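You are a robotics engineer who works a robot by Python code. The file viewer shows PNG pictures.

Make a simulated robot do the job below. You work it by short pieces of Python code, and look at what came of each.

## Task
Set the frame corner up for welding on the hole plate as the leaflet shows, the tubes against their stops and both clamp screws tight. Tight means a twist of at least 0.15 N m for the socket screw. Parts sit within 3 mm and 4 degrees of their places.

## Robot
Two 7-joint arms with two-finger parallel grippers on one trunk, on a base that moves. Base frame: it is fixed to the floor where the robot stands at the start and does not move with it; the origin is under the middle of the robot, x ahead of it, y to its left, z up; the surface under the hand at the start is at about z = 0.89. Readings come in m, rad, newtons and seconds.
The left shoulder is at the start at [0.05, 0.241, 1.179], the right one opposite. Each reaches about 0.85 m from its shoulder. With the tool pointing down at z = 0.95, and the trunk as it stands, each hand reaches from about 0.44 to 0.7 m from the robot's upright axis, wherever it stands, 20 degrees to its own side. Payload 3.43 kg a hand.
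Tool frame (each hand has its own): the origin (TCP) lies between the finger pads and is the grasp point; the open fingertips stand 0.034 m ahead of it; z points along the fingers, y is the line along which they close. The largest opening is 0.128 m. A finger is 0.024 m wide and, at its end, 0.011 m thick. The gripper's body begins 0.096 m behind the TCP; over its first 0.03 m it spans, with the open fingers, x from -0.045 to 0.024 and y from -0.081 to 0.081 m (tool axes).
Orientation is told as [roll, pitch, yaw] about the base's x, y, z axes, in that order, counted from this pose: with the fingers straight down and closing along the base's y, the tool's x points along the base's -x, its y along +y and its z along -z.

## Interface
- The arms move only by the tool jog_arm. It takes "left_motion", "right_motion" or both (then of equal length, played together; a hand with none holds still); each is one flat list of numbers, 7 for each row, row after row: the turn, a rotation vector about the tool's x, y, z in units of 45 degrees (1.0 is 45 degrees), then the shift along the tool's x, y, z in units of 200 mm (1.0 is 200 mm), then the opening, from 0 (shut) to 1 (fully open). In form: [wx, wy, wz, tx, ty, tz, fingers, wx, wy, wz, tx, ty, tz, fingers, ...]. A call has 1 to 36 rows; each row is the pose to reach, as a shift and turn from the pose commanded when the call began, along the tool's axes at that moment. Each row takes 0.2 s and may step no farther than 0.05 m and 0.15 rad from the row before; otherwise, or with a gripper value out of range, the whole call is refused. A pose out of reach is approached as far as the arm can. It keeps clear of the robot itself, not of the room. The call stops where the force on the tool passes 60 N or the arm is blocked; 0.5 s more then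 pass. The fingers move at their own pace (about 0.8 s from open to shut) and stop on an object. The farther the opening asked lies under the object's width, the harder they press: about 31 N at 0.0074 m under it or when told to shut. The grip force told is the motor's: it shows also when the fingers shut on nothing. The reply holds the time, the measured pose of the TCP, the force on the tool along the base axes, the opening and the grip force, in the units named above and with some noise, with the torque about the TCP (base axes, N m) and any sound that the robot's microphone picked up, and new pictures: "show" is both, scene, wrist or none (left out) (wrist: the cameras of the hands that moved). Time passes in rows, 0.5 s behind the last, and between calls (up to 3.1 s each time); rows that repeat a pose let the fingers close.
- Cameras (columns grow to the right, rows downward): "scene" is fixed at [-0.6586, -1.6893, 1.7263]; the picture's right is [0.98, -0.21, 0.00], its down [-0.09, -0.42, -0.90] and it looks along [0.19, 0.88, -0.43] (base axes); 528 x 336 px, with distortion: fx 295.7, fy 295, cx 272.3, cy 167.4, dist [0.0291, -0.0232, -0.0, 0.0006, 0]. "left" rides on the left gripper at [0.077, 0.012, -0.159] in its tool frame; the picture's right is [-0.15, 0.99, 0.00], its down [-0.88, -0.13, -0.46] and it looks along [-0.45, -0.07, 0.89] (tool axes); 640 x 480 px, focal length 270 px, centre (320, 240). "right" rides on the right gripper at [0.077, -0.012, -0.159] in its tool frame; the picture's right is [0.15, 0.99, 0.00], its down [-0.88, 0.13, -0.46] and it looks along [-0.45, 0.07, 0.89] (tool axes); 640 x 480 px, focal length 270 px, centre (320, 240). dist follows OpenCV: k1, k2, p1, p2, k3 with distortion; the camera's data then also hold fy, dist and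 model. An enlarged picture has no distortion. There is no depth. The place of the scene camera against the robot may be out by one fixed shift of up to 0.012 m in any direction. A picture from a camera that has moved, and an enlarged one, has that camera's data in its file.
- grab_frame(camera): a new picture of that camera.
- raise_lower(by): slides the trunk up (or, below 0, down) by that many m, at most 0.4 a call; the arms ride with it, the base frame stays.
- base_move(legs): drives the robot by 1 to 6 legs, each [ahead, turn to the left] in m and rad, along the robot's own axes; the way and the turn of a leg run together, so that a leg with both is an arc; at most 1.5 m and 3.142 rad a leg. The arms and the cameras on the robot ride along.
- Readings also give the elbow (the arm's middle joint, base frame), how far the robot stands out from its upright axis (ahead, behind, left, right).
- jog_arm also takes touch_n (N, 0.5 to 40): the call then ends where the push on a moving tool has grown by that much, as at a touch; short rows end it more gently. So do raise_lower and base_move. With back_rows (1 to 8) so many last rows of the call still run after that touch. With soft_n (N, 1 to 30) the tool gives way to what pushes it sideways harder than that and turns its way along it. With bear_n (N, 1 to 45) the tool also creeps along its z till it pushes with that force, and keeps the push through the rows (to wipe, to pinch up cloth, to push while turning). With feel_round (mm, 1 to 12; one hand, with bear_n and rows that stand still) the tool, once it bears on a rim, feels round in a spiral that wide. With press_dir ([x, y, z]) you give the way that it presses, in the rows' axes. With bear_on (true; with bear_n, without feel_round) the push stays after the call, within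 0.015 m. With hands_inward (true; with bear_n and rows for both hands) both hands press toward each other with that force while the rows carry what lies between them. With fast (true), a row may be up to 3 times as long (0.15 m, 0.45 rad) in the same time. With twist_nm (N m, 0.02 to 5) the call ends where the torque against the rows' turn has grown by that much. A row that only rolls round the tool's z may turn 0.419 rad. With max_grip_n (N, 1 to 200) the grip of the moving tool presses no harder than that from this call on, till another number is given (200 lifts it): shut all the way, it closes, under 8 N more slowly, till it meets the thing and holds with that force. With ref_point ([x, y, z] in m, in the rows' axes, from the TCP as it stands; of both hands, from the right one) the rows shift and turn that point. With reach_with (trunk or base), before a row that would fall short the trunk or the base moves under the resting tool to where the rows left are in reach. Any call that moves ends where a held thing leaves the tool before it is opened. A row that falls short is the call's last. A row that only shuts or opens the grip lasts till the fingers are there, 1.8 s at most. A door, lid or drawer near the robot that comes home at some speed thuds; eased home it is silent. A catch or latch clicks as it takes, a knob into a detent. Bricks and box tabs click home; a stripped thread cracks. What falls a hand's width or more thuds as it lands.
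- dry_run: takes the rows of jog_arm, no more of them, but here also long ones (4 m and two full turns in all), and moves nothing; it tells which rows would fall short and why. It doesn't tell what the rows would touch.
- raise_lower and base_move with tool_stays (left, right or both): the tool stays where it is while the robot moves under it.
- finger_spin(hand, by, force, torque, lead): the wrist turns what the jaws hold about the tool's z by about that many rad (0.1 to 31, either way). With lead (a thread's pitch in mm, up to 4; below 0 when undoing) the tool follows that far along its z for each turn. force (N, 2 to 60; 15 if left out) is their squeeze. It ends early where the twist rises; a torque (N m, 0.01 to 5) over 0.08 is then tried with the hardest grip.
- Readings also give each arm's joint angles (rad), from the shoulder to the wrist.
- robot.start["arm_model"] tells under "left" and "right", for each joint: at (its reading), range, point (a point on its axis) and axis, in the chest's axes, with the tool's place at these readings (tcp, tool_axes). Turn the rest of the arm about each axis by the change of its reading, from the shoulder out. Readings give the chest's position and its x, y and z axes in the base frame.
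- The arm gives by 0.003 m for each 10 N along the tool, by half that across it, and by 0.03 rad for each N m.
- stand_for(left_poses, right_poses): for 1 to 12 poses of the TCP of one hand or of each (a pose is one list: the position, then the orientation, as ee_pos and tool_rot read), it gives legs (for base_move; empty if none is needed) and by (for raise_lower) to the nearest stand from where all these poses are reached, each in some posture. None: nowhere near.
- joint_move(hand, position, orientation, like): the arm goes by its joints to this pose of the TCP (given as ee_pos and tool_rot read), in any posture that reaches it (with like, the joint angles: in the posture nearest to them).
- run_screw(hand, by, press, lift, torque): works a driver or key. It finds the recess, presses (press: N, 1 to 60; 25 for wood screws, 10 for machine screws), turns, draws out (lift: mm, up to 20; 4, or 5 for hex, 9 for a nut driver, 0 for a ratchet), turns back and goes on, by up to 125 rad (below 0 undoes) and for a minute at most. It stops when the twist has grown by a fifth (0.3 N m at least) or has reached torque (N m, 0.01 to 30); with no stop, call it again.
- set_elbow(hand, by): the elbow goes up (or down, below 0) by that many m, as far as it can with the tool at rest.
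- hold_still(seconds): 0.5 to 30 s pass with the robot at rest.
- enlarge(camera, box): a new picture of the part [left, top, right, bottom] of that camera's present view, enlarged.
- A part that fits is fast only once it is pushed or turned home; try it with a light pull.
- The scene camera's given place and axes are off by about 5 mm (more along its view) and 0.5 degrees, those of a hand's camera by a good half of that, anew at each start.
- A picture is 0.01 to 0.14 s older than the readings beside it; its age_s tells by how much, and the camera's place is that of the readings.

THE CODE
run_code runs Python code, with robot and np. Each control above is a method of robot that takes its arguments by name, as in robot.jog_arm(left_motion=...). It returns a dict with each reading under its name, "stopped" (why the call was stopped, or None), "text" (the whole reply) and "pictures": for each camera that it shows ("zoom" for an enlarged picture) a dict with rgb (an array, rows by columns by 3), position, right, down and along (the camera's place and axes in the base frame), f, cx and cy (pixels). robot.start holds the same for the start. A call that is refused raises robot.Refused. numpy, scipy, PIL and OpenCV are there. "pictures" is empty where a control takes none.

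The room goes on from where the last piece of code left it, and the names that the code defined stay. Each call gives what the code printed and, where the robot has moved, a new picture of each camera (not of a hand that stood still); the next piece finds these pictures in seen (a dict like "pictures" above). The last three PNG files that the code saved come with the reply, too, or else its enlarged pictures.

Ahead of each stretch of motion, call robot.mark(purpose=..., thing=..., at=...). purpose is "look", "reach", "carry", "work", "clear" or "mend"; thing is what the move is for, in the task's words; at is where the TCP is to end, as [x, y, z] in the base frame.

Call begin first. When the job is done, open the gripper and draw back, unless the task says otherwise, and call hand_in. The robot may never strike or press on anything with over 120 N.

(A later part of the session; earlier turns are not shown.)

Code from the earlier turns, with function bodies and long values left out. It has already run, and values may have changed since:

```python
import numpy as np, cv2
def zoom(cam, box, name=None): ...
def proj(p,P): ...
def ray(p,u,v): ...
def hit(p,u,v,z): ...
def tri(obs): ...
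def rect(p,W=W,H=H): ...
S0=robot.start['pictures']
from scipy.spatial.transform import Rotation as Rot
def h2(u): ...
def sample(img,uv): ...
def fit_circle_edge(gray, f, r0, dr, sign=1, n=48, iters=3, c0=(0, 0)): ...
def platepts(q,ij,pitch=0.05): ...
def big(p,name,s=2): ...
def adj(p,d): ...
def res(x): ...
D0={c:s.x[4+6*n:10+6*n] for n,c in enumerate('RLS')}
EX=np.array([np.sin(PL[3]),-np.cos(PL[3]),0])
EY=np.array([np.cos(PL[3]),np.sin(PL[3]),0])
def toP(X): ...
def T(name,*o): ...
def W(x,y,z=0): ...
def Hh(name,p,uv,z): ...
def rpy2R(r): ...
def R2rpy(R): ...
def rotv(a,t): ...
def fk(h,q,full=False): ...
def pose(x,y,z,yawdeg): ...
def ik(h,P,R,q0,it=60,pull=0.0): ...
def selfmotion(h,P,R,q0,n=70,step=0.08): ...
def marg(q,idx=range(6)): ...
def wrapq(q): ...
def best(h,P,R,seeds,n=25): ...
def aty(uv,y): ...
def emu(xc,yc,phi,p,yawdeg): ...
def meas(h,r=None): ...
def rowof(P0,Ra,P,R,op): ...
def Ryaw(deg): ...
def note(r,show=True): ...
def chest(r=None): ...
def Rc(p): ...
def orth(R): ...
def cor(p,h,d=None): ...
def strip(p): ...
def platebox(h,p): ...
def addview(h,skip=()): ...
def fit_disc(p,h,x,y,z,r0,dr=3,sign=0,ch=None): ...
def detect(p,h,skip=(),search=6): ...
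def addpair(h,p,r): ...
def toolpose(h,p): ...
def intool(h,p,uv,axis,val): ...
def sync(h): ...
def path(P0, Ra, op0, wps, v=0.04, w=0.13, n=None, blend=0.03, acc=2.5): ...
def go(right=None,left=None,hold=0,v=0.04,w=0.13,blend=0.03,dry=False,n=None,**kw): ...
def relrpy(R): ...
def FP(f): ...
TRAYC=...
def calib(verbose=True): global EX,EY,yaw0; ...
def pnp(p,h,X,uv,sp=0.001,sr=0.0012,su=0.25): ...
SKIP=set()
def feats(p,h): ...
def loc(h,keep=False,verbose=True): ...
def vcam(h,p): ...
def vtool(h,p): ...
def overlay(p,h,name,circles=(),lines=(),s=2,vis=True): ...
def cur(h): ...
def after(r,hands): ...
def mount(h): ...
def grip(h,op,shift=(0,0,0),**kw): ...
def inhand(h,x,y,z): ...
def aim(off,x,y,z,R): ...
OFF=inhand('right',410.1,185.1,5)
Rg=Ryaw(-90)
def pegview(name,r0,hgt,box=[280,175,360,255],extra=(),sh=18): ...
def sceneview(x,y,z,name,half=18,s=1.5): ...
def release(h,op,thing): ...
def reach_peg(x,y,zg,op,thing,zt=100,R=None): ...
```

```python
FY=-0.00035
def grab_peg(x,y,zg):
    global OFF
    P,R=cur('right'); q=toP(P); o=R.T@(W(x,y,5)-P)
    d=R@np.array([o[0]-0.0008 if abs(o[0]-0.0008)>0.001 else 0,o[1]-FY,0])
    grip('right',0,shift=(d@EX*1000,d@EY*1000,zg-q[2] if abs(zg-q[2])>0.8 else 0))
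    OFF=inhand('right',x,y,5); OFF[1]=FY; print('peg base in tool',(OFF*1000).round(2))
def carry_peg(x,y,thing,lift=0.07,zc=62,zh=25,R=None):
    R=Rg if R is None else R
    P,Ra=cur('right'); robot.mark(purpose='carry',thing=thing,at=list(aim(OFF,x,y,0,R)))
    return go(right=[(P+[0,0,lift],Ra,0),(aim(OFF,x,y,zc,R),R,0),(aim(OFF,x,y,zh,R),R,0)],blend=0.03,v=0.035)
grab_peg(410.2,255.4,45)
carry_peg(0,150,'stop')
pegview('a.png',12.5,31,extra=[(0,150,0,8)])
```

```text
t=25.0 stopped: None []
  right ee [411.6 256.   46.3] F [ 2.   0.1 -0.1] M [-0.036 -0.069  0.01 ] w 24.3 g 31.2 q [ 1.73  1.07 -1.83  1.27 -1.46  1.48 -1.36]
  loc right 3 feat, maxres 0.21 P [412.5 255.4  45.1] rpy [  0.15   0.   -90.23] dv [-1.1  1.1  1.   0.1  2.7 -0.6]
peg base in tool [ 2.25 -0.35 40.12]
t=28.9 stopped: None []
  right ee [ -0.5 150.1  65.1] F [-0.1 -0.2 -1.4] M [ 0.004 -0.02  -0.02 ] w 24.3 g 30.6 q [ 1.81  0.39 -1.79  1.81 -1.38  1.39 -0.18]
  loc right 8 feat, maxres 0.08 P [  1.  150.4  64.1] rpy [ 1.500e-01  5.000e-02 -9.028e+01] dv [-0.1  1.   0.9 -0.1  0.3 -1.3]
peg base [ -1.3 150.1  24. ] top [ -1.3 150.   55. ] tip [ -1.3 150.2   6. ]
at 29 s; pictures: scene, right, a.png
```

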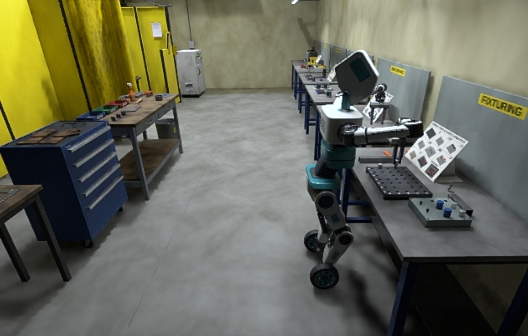

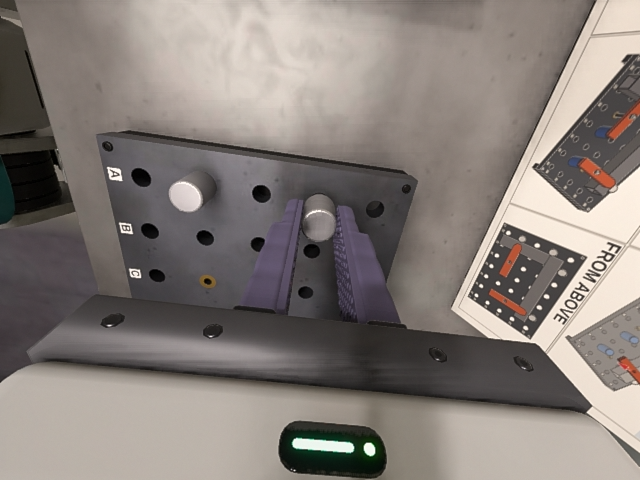

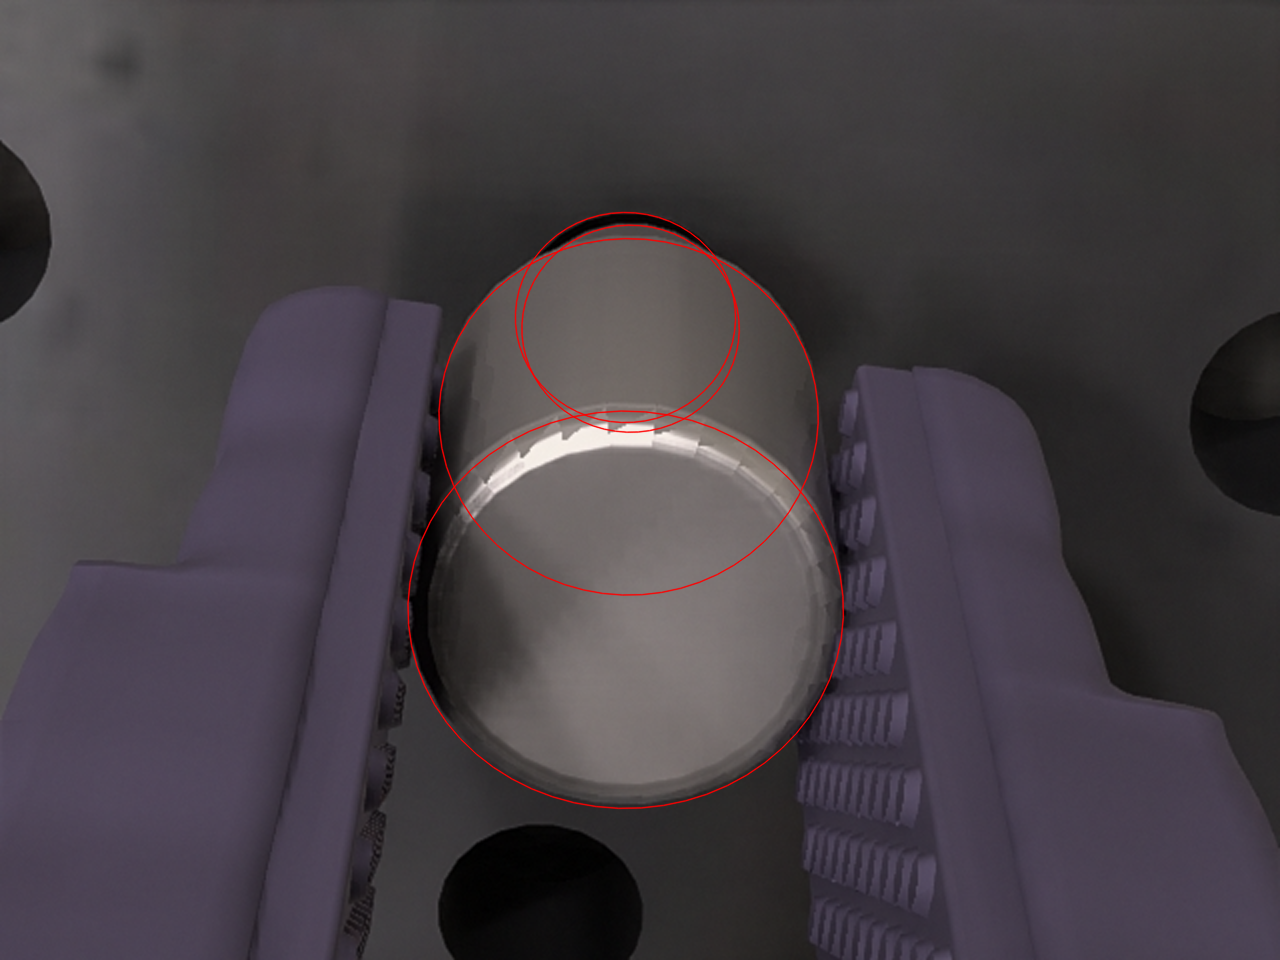

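```python
def seat(x,y,R=None,gain=0.8,z0=19.8):
    R=Rg if R is None else R
    P,Ra=cur('right'); b=toP(P+Ra@OFF); tx=b[0]+gain*(x-b[0]); ty=b[1]+gain*(y-b[1])
    r=go(right=[(aim(OFF,tx,ty,max(z0+1,b[2]-2.5),R),R,0),(aim(OFF,tx,ty,z0,R),R,0),(aim(OFF,tx,ty,-2.5,R),R,0)],v=0.005,blend=0.001,touch_n=8)
    P,Ra=cur('right'); b=toP(P+Ra@OFF); print('peg base',b); return b
b=seat(0.1,150)
p=sceneview(0,150,20,'b.png')
```

```text
t=30.7 stopped: None []
  right ee [  2.2 151.2  39.8] F [-0.6  0.7  1.9] M [-0.082  0.003  0.   ] w 24.3 g 31.1 q [ 1.77  0.39 -1.82  1.81 -1.43  1.36 -0.18]
  loc right 9 feat, maxres 0.20 P [  2.9 151.   39.8] rpy [-6.000e-02  5.000e-02 -8.977e+01] dv [-1.1  0.6 -0.8 -0.9 -0.2  1.5]
peg base [  0.6 150.6  -0.3]
at 31 s; pictures: scene, right, b.png
```

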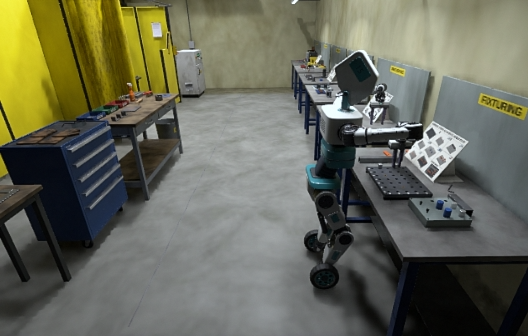

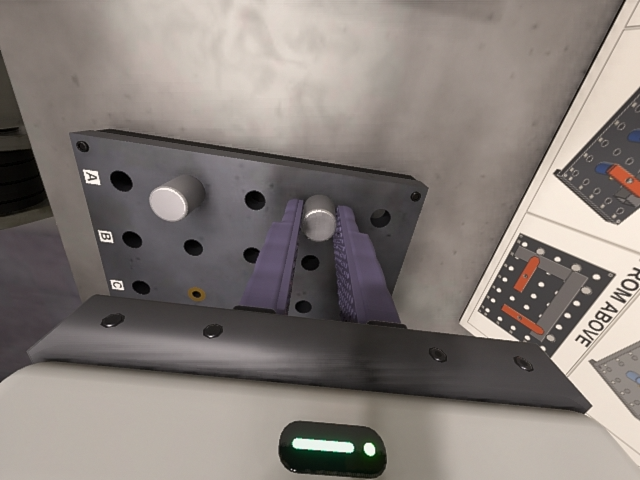

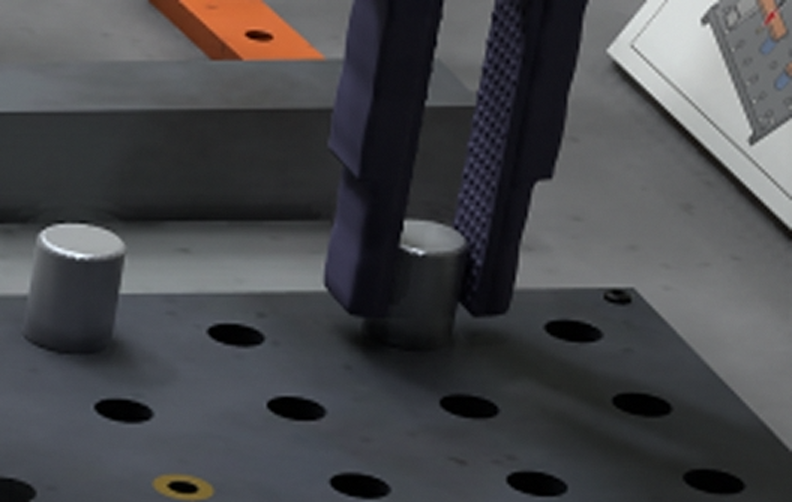

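```python
release('right',0.046,'stop'); SKIP.add((0,3))
reach_peg(480.3,256,45.5,0.046,'stop')
overlay(zoom('right',[270,170,370,270]),'right','a.png',circles=TRAYC)
```

```text
t=31.9 stopped: None []
  right ee [  2.3 151.1  39.8] F [-0.4  0.3 -0.5] M [ 0.022 -0.006  0.02 ] w 46.0 g 0.1 q [ 1.77  0.39 -1.82  1.81 -1.43  1.36 -0.18]
  loc right 8 feat, maxres 0.20 P [  3.  150.9  39.7] rpy [ 1.000e-02  5.000e-02 -8.978e+01] dv [-1.1  0.6 -0.9 -0.9 -0.1  1.5]
t=36.0 stopped: None []
  right ee [478.8 255.9  45.2] F [ 0.9  0.1 -0.2] M [ 0.008  0.012 -0.02 ] w 46.0 g 0.1 q [ 1.72  1.07 -1.84  1.05 -1.44  1.49 -1.6 ]
  loc right 2 feat, maxres 0.01 P [480.4 256.4  43.8] rpy [-4.000e-02  1.000e-01 -8.979e+01] dv [-0.3  0.3  0.1 -0.1  0.  -0.2]
at 36 s; pictures: scene, right, a.png
```

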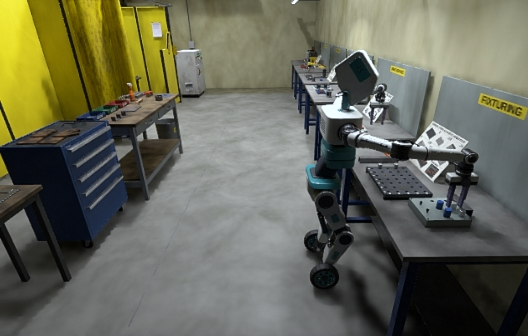

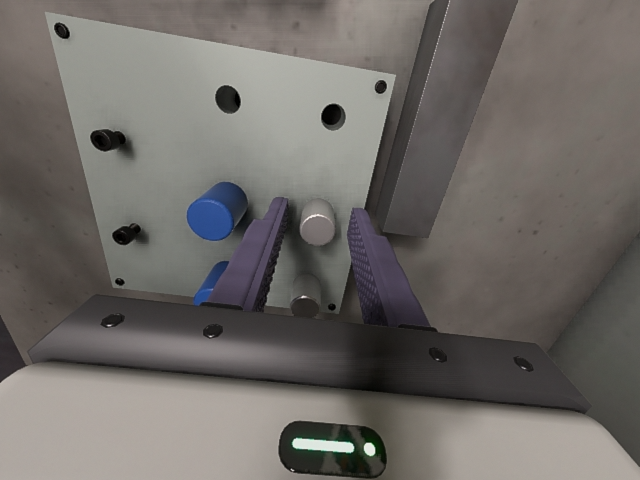

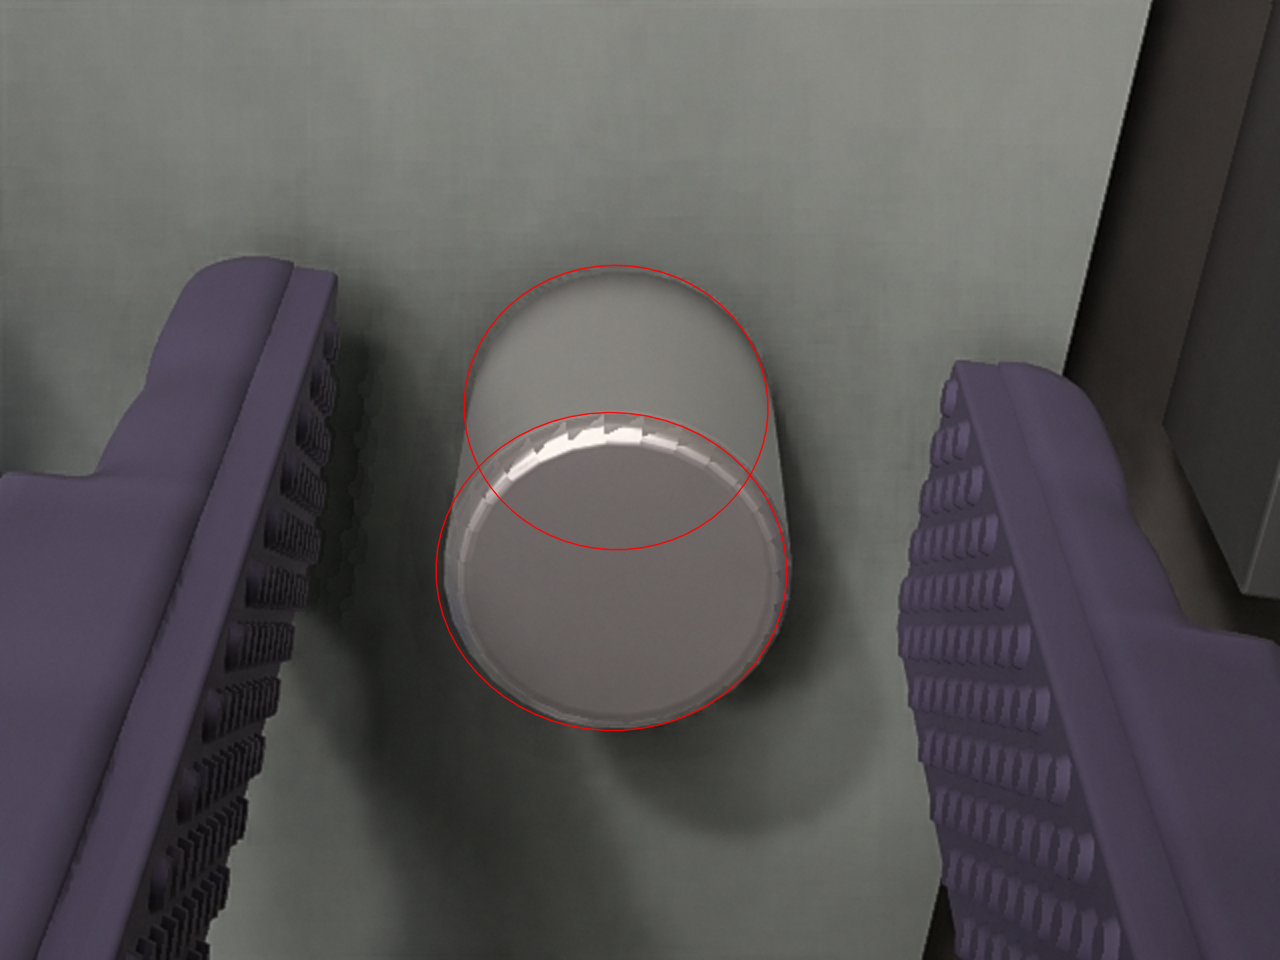

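```python
grab_peg(480.2,255.4,44.3)
KEEP=True; carry_peg(50,200,'stop'); KEEP=False
pegview('a.png',12.5,31,extra=[(50,200,0,8)])
```

```text
t=36.8 stopped: None []
  right ee [477.9 255.5  41.9] F [-0.6 -0.  -0.1] M [ 0.016 -0.027  0.   ] w 24.1 g 31.0 q [ 1.72  1.07 -1.84  1.05 -1.44  1.49 -1.6 ]
  loc right 2 feat, maxres 0.01 P [480.2 255.7  43.4] rpy [ 4.000e-02  2.000e-02 -8.977e+01] dv [ 0.3  0.1  0.7 -0.1  0.1  0.1]
peg base in tool [-3.000e-02 -3.500e-01  3.841e+01]
t=40.8 stopped: None []
  right ee [ 49.4 203.3  65.8] F [-0.5  0.5 -1.5] M [ 0.016 -0.027 -0.01 ] w 24.2 g 30.7 q [ 1.78  0.48 -1.79  1.68 -1.4   1.43 -0.39]
  loc right 11 feat, maxres 0.13 P [ 49.7 202.3  64.2] rpy [-4.000e-02 -1.900e-01 -9.028e+01] dv [-1.2  1.1  0.9 -0.1 -0.1 -0.6]
peg base [ 49.9 201.9  25.8] top [ 49.8 201.9  56.8] tip [ 49.9 201.9   7.8]
at 41 s; pictures: scene, right, a.png
```

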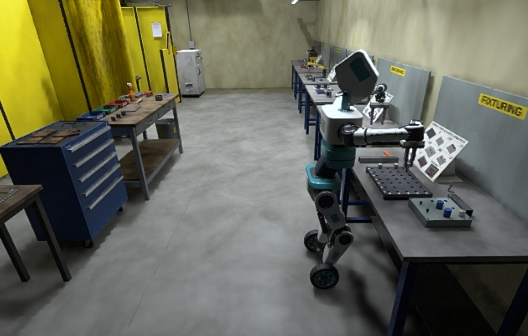

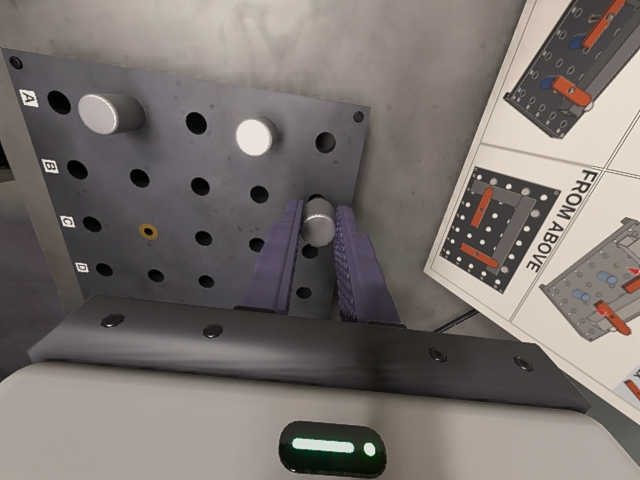

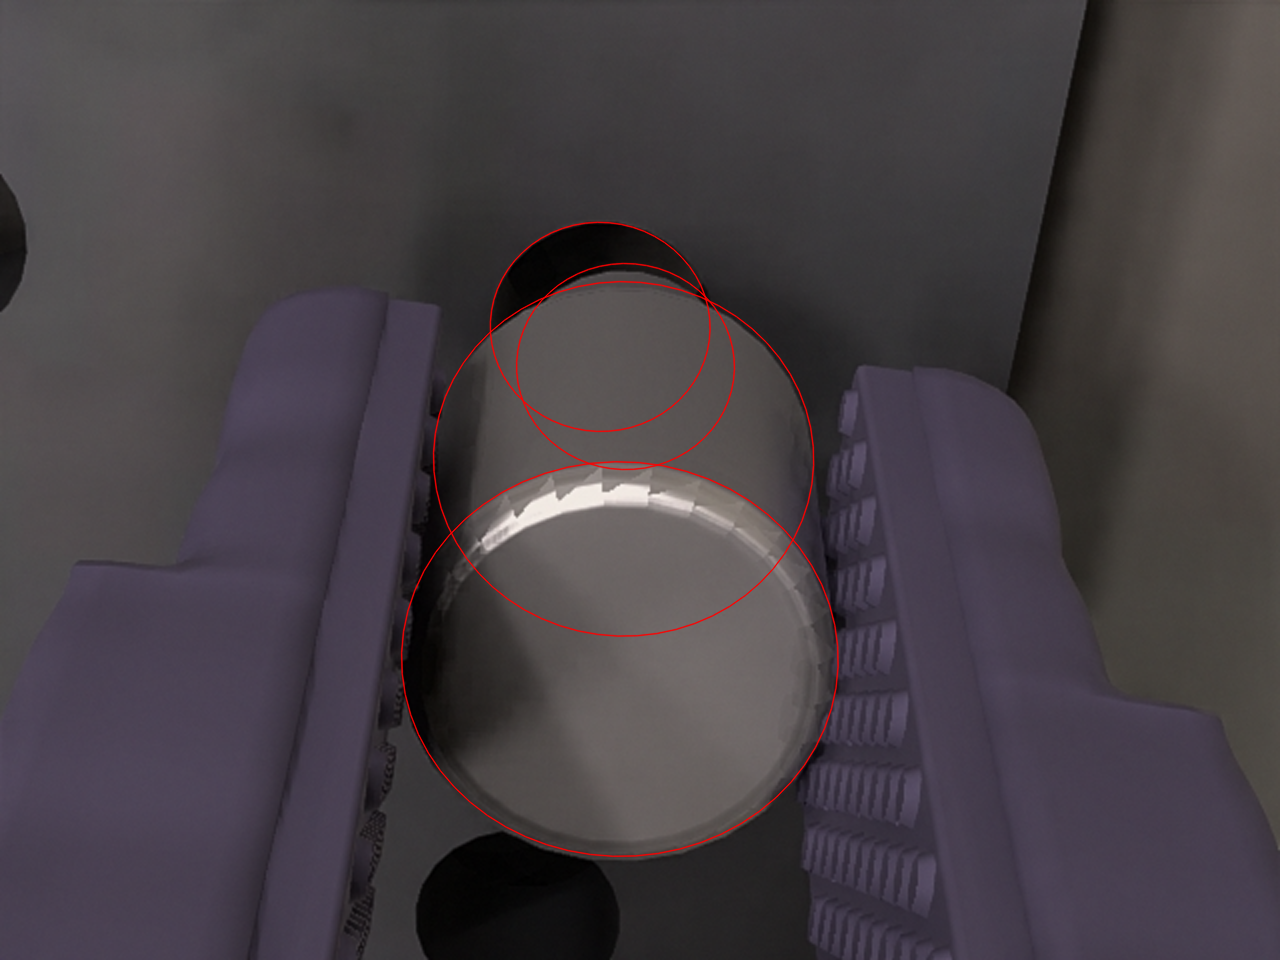

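```python
b=seat(49.6,199.8,gain=1.0)
p=sceneview(50,200,20,'b.png')
```

```text
t=42.9 stopped: None []
  right ee [ 48.3 199.8  38.7] F [1.1 3.4 3.6] M [ 0.11  -0.038 -0.04 ] w 23.9 g 31.0 q [ 1.76  0.48 -1.84  1.7  -1.42  1.38 -0.39]
  loc right 13 feat, maxres 0.17 P [ 49.9 200.2  38.2] rpy [ 2.100e-01  7.000e-02 -8.987e+01] dv [ 0.3  0.6  0.1 -0.1  0.9 -1.1]
peg base [ 49.9 200.   -0.2]
at 43 s; pictures: scene, right, b.png
```

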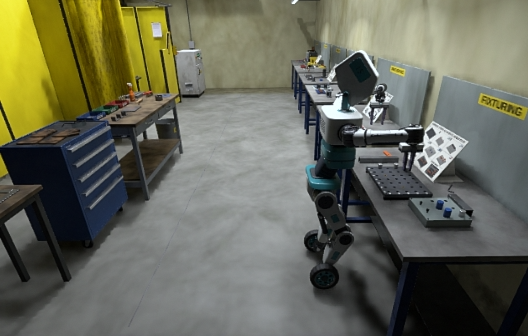

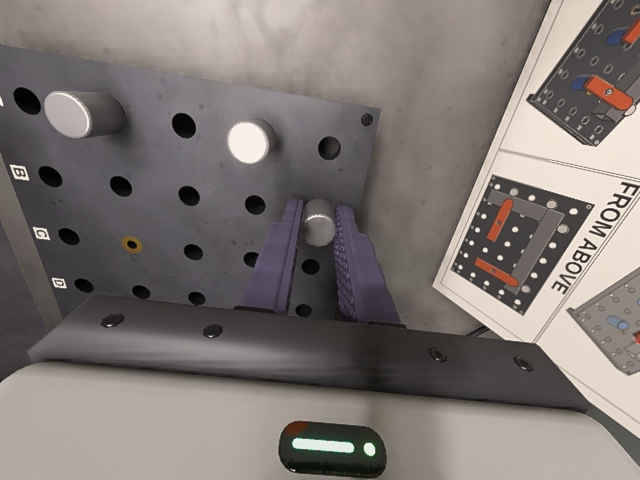

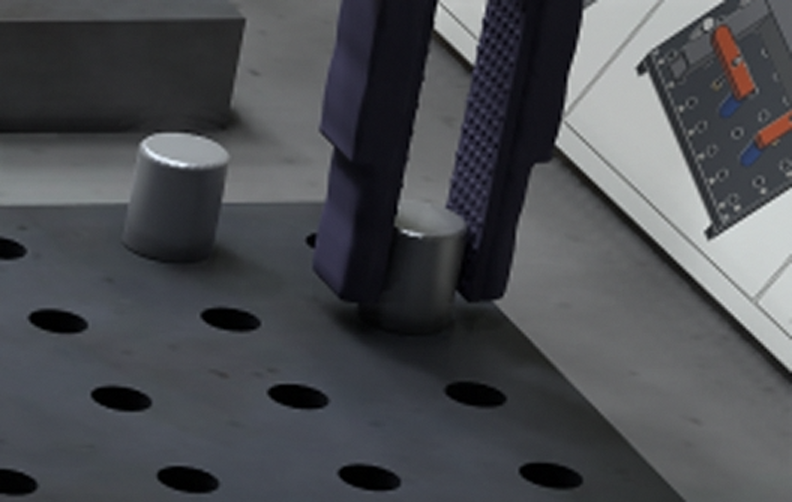

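```python
release('right',0.046,'stop'); SKIP.add((1,4))
P,Ra=cur('right'); up=P.copy(); up[2]=W(0,0,100)[2]
t=go(right=[(up,Ra,.046),(W(550.8,255.8,105),Rg,.046),(W(550.8,255.8,46),Rg,.046)],blend=0.035,dry=True); print(t)
if t.startswith('every'):
    reach_peg(550.8,255.8,46,0.046,'stop')
    overlay(zoom('right',[270,170,370,270]),'right','a.png',circles=TRAYC)
```

```text
t=44.1 stopped: None []
  right ee [ 48.2 199.7  38.6] F [-0.6 -0.3  0.2] M [-0.035 -0.028  0.   ] w 46.3 g 0.1 q [ 1.76  0.48 -1.84  1.7  -1.42  1.37 -0.39]
  loc right 12 feat, maxres 0.17 P [ 49.8 200.1  38.1] rpy [ 2.300e-01  7.000e-02 -8.984e+01] dv [ 0.3  0.7  0.   0.   0.9 -1.3]
every row is in reach
t=48.1 stopped: None []
  right ee [550.3 254.5  42.2] F [-0.3 -0.9  0.6] M [-0.029 -0.006  0.   ] w 46.3 g 0.0 q [ 1.65  0.99 -1.78  0.68 -1.43  1.52 -1.89]
no features
at 48 s; pictures: scene, right, a.png
```

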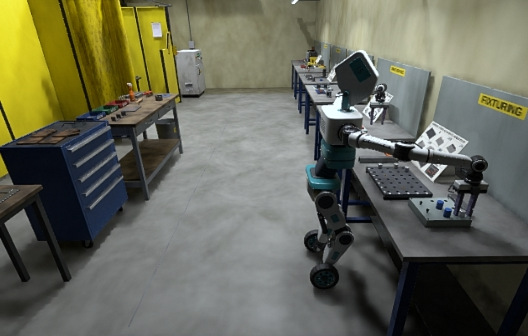

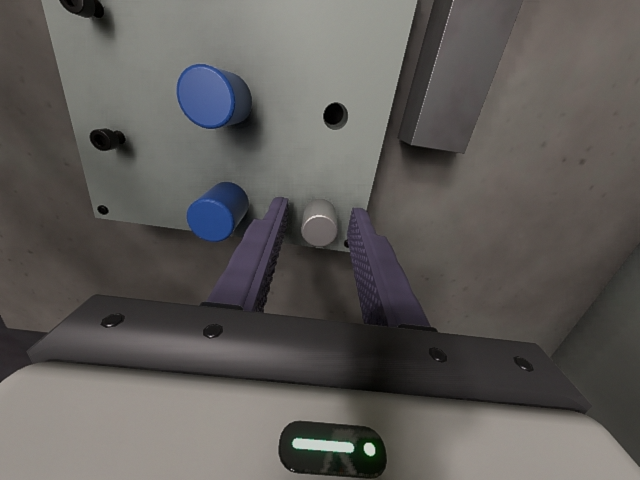

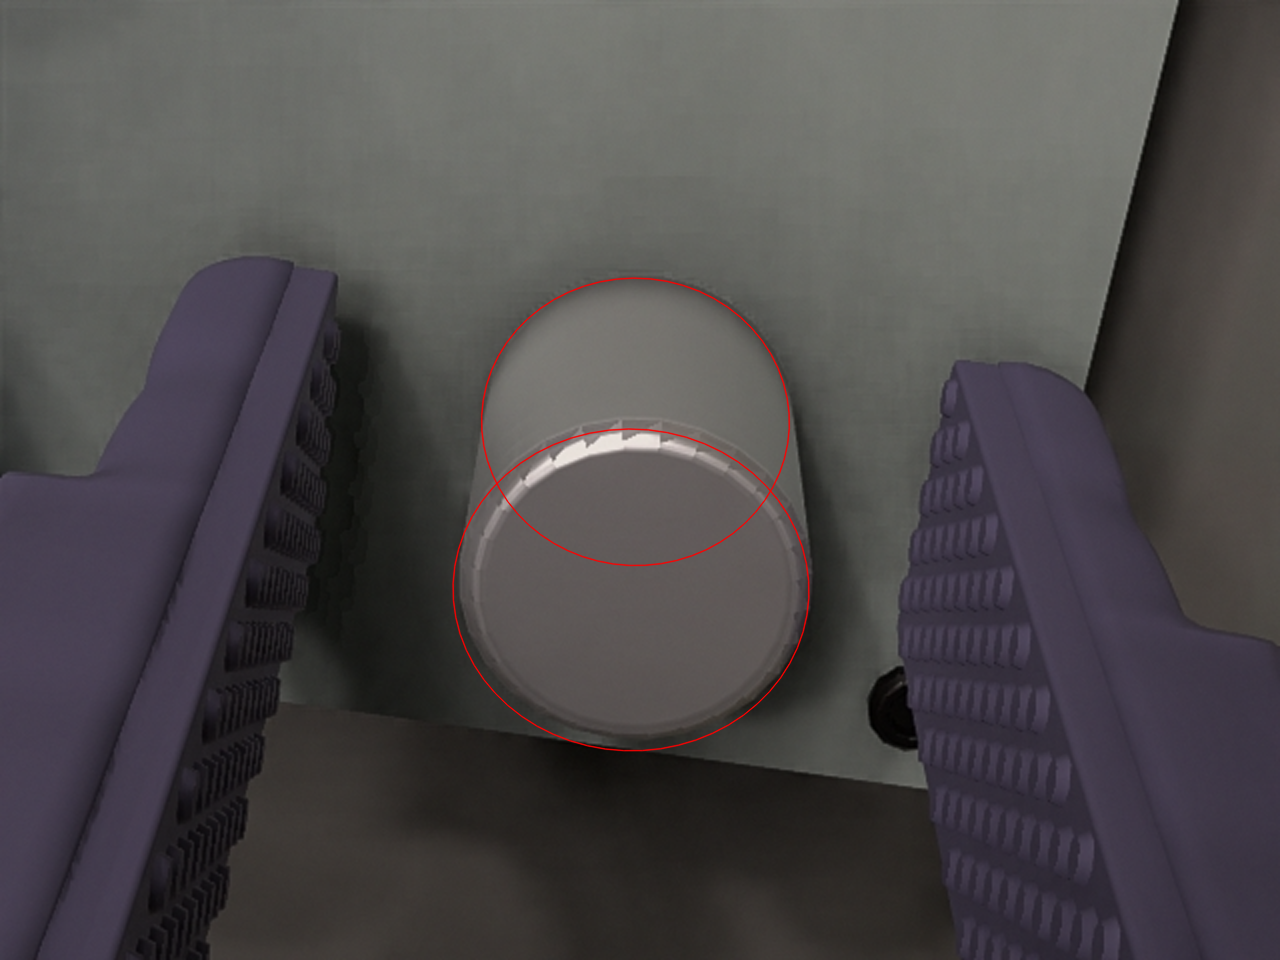

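```python
TRH=[(410.2,185.1),(410.2,255.4),(480.3,255.4)]
_feats0=feats
def feats(p,h):
    names,X,uv,d=_feats0(p,h)
    pc=cor(p,h); g=p['rgb'].astype(float).mean(2)
    for x,y in TRH:
        if (W(x,y,5)-pc['position'])@pc['along']<0.05: continue
        f=lambda q:proj(pc,W(x,y,5)+np.outer(q[:,0],EX)/1000+np.outer(q[:,1],EY)/1000)
        b=f(np.array([[11,0],[-11,0],[0,11],[0,-11.]]))
        if b.min()<0 or b[:,0].max()>g.shape[1]-1 or b[:,1].max()>g.shape[0]-1: continue
        c,r,e=fit_circle_edge(g,f,8,2.8); c,r,e=fit_circle_edge(g,f,8,1.2,c0=c)
        if e<0.25 and abs(r-8)<0.35: X.append(W(x,y,5)); uv.append(f(c[None])[0]); names.append((x,y))
    return names,X,uv,d
loc('right')
grab_peg(550.2,255.4,43.5)
KEEP=True; carry_peg(250,200,'stop'); KEEP=False; TRH.append((550.4,255.4))
pegview('a.png',12.5,31,extra=[(250,200,0,8)])
```

```text
loc right 1 feat, maxres 0.01 P [551.3 255.2  40.8] rpy [ -0.39   0.11 -89.89] dv [ 0.1  0.6  0.3 -0.2  0.   0. ]
t=49.0 stopped: None []
  right ee [549.3 255.4  45.8] F [-0.4  0.1 -0.2] M [-0.017 -0.014  0.   ] w 24.0 g 30.6 q [ 1.66  0.99 -1.78  0.68 -1.43  1.52 -1.89]
  loc right 1 feat, maxres 0.01 P [550.9 255.6  45. ] rpy [-3.000e-01 -1.000e-02 -8.983e+01] dv [-0.5 -0.5 -0.2  0.2 -0.1 -0.1]
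peg base in tool [ 0.72 -0.35 40.02]
t=52.3 stopped: None []
  right ee [247.6 202.4  65.7] F [ 0.5  0.  -1.4] M [-0.01  -0.002  0.01 ] w 24.0 g 30.7 q [ 1.86  1.   -1.87  1.78 -1.42  1.48 -0.81]
  loc right 16 feat, maxres 0.17 P [249.2 201.2  64.1] rpy [ -0.14   0.26 -90.38] dv [-1.  -0.2 -0.3 -0.4  2.  -1.3]
peg base [248.2 200.7  24.1] top [248.4 200.8  55.1] tip [248.2 200.7   6.1]
at 52 s; pictures: scene, right, a.png
```

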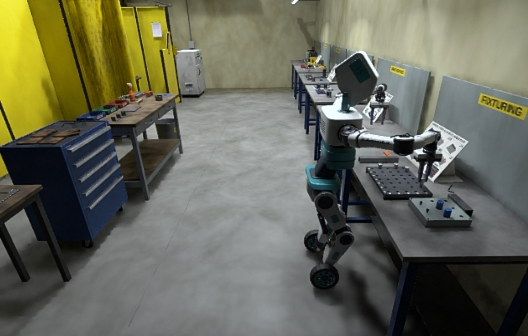

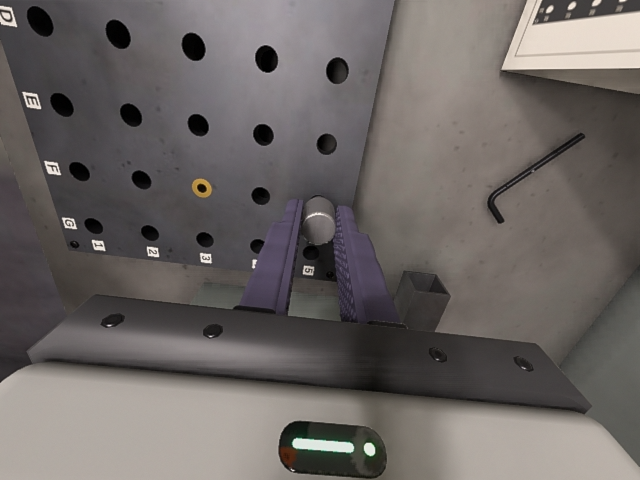

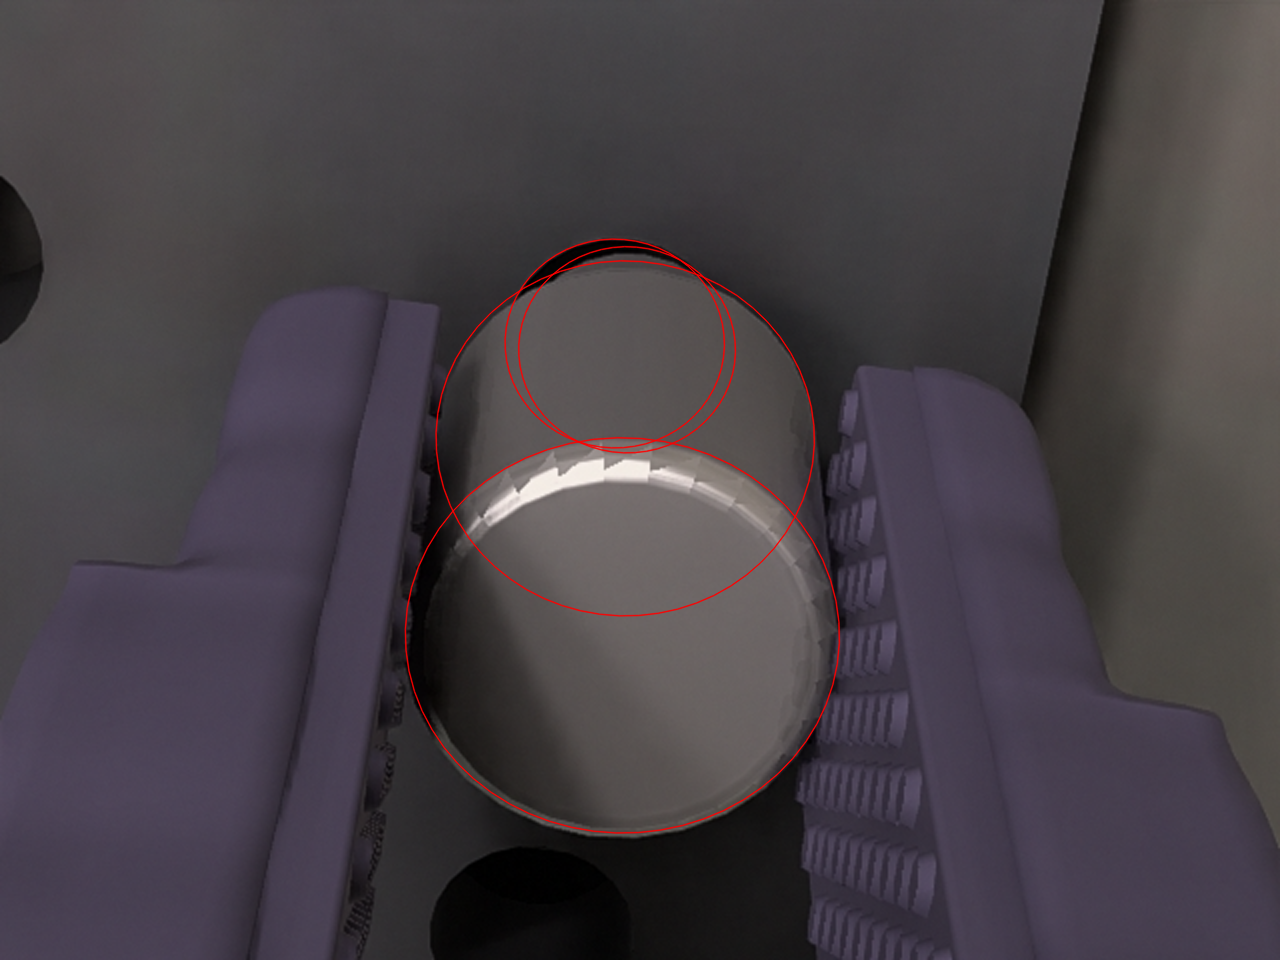

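```python
b=seat(249.6,199.9,gain=0.95)
p=sceneview(250,200,20,'b.png')
```

```text
t=54.1 stopped: None []
  right ee [250.4 199.9  38.7] F [-1.6  1.4 -0.6] M [0.105 0.084 0.   ] w 24.0 g 30.9 q [ 1.81  1.01 -1.89  1.79 -1.47  1.43 -0.81]
  loc right 14 feat, maxres 0.09 P [250.9 200.1  39.4] rpy [ 1.800e-01  1.000e-02 -8.986e+01] dv [-0.7  0.8  0.7 -0.5  0.9 -1.3]
peg base [250.2 199.9  -0.7]
at 54 s; pictures: scene, right, b.png
```

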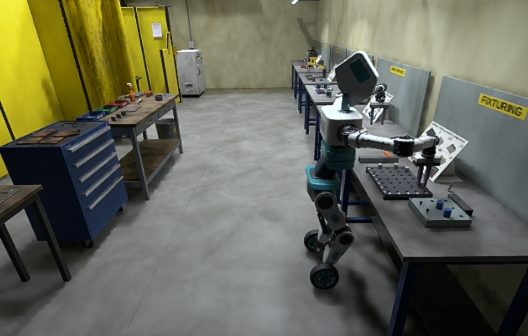

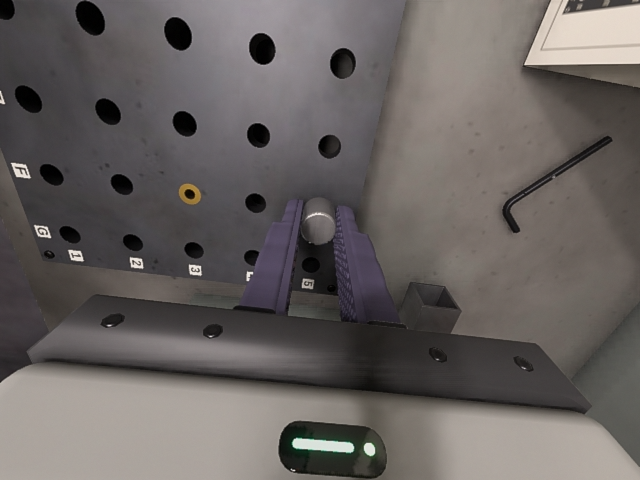

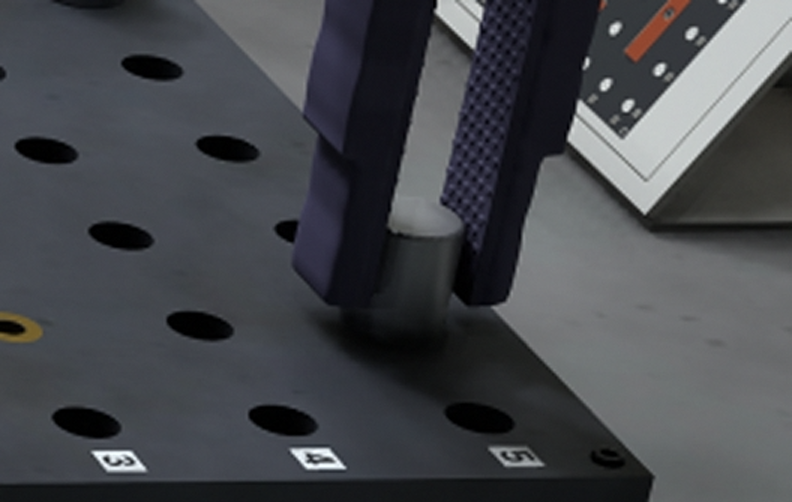

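```python
release('right',0.046,'stop'); SKIP.add((5,4))
P,Ra=cur('right'); up=P.copy(); up[2]=W(0,0,100)[2]
wp=[(up,Ra,.046),(W(-189.6,105,90),Ryaw(0),.07),(W(-189.6,105,2),Ryaw(0),.07)]
t=go(right=wp,blend=0.035,dry=True); print(t)
if t.startswith('every'):
    robot.mark(purpose='reach',thing='long tube',at=list(W(-189.6,105,2)))
    go(right=wp,blend=0.035)
    def boxl(x0,x1,y0,y1,z): return [(x0,y0,z),(x1,y0,z),(x1,y1,z),(x0,y1,z),(x0,y0,z)]
    def seg(L,n=12): return [tuple(np.array(a)+(np.array(b)-np.array(a))*t) for a,b in zip(L[:-1],L[1:]) for t in np.linspace(0,1,n)]
    overlay(sync('right'),'right','a.png',lines=[seg(boxl(-209.6,-169.6,-30,240,0))])
```

```text
t=54.9 stopped: None []
  right ee [249.5 199.9  39.6] F [-0.4 -0.1 -0.6] M [0.015 0.024 0.03 ] w 46.3 g 0.0 q [ 1.81  1.01 -1.89  1.79 -1.47  1.43 -0.81]
  loc right 15 feat, maxres 0.12 P [252.2 198.7  38.1] rpy [  0.27  -0.   -89.85] dv [ 0.5  1.2  0.3 -0.4  2.8 -1.1]
every row is in reach
t=59.1 stopped: None []
  right ee [-189.3  108.     1.4] F [ 0.1 -0.2  0.6] M [0.039 0.008 0.03 ] w 70.5 g 0.2 q [ 1.62 -0.22 -1.76  1.36 -1.48  1.39 -1.57]
  loc right 1 feat, maxres 0.02 P [-192.1  106.8    0.9] rpy [-0.34  0.1  -0.05] dv [ 1.   0.1  1.   0.1  0.5 -0.1]
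at 59 s; pictures: scene, right, a.png
```

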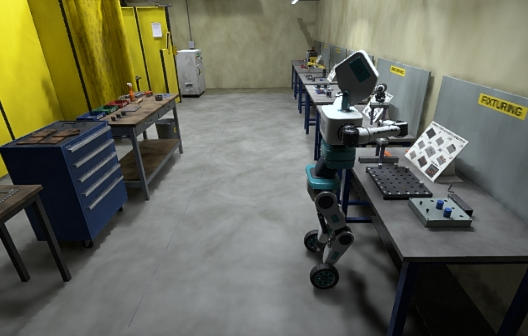

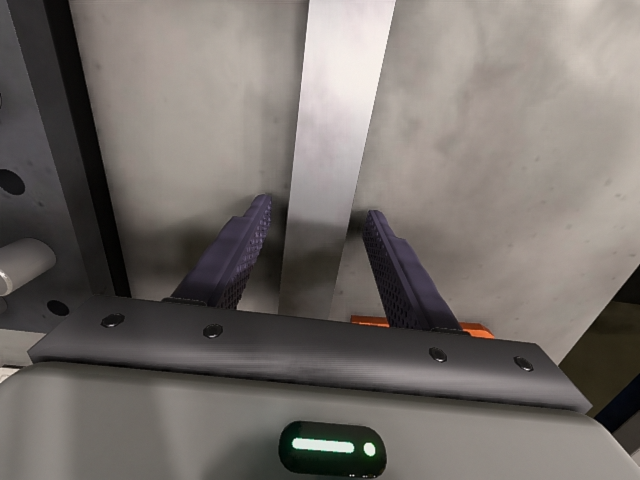

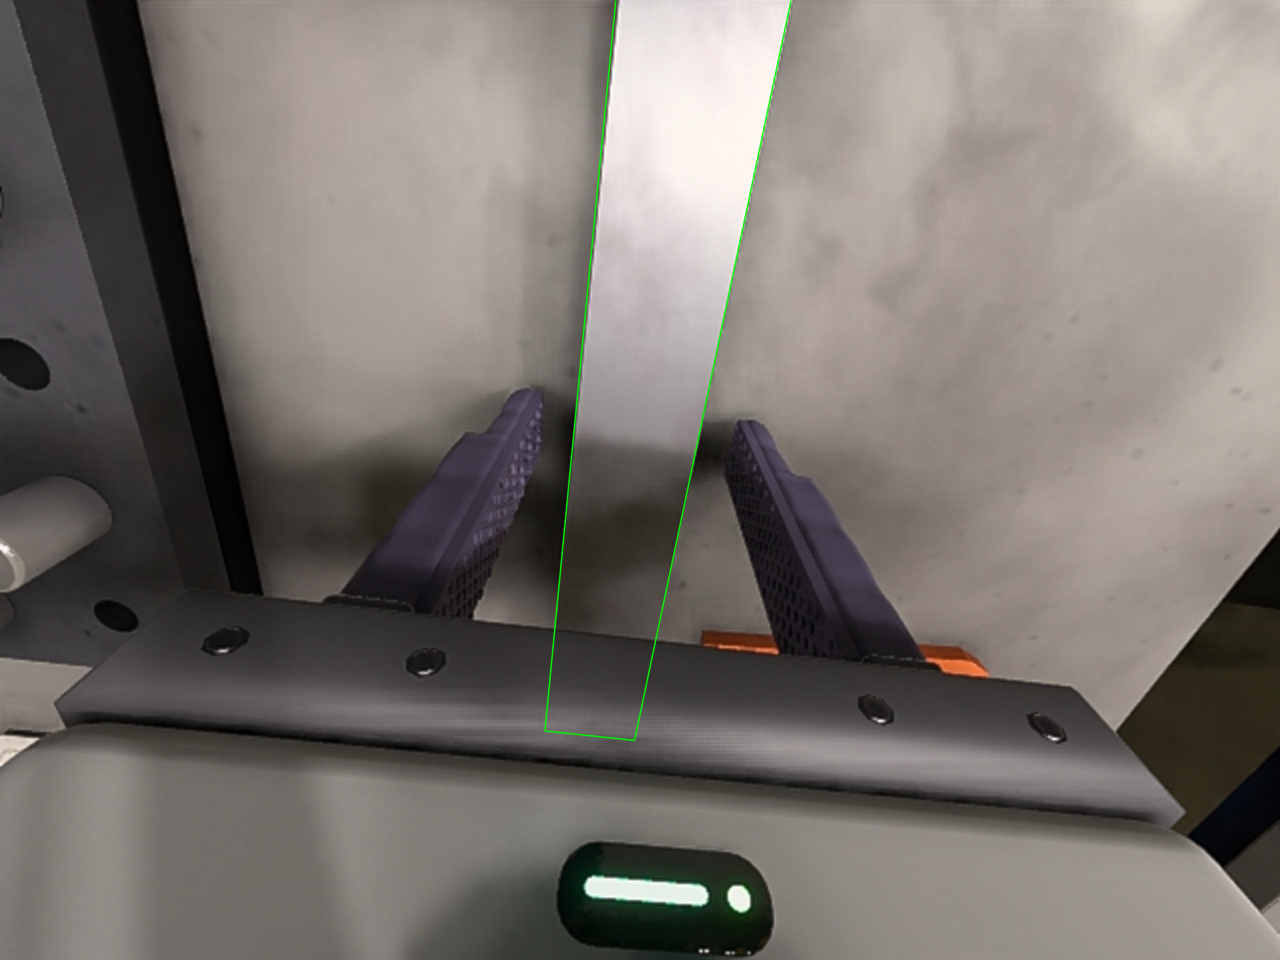

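```python
grip('right',0,shift=(1.9,-2,0))
P,R=cur('right')
Rplate=np.stack([EX,EY,[0,0,1]],1)
def Rz(d): return Rot.from_euler('z',np.radians(d)).as_matrix()
OFF=R.T@(W(-189.8,104.7,-40)-P); OFF[1]=FY; print(OFF*1000)   # middle of the tube's underside
Rlong=Rz(-90)@R; print(relrpy(R),relrpy(Rlong))
overlay(sync('right'),'right','a.png',lines=[seg(boxl(-209.8,-169.8,-30,240,0))])
```

```text
t=60.1 stopped: None []
  right ee [-189.2  104.7    2.5] F [0.5 0.1 0.2] M [ 0.055 -0.019  0.01 ] w 39.7 g 30.8 q [ 1.62 -0.21 -1.76  1.37 -1.48  1.39 -1.56]
no features
[-0.1328476 -0.35      40.9085387]
[-0.36  0.11 -0.02] [ -0.36   0.11 -90.02]
at 60 s; pictures: scene, right, a.png
```

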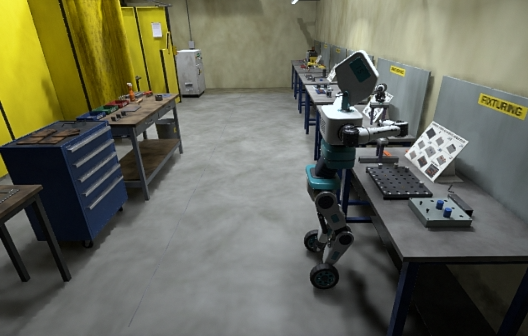

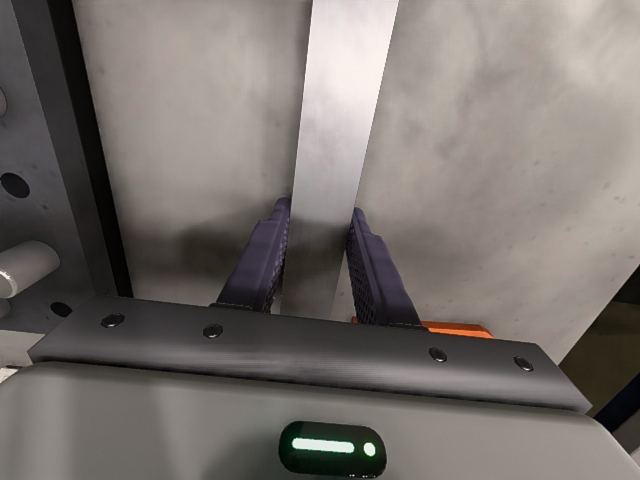

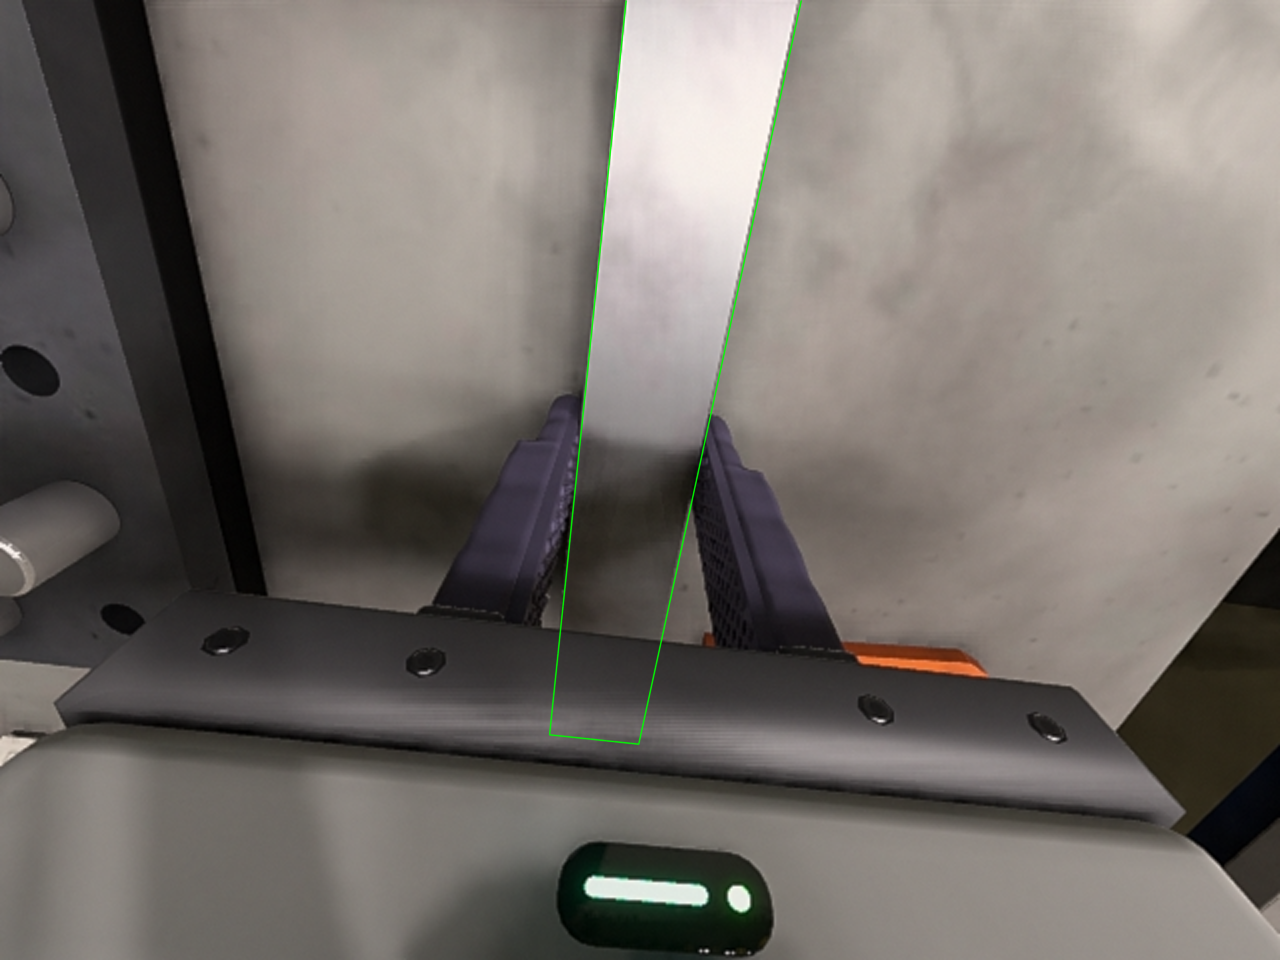

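```python
P,R=cur('right')
robot.mark(purpose='carry',thing='long tube',at=list(aim(OFF,147.5,167.5,0,Rlong)))
wp=[(P+[0,0,0.105],R,0),(aim(OFF,155,160,65,Rlong),Rlong,0),(aim(OFF,155,160,8,Rlong),Rlong,0)]
t=go(right=wp,v=0.03,w=0.11,dry=True); print(t)
if t.startswith('every'):
    go(right=wp,v=0.03,w=0.11)
    P,R=cur('right'); print('tube',toP(P+R@OFF))
    def held(dx,dy,dz):
        P,R=cur('right'); return [tuple(toP(P+R@(OFF+np.array([a*dx,b*dy,-dz])/1000))) for a,b in((1,1),(1,-1),(-1,-1),(-1,1),(1,1))]
    print(held(135,20,0))
    overlay(sync('right'),'right','a.png',lines=[seg(held(135,20,40))])
    p=sceneview(120,160,20,'b.png',half=40,s=2)
```

```text
every row is in reach
t=65.2 stopped: None []
  right ee [155.6 159.5  48.6] F [-0.1 -0.9 -9. ] M [-0.026  0.025 -0.02 ] w 39.7 g 30.8 q [ 1.81  0.86 -1.85  1.96 -1.45  1.42 -0.49]
  loc right 13 feat, maxres 0.24 P [157.3 160.1  47.3] rpy [ -0.52   0.45 -90.08] dv [-0.5  0.1  0.9 -0.6  3.1 -0.7]
tube [157.1 159.3   6.4]
[(np.float64(22.1), np.float64(179.5), np.float64(7.3)), (np.float64(22.0), np.float64(139.5), np.float64(7.6)), (np.float64(292.0), np.float64(139.1), np.float64(5.5)), (np.float64(292.1), np.float64(179.1), np.float64(5.1)), (np.float64(22.1), np.float64(179.5), np.float64(7.3))]
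at 65 s; pictures: scene, right, a.png, b.png
```

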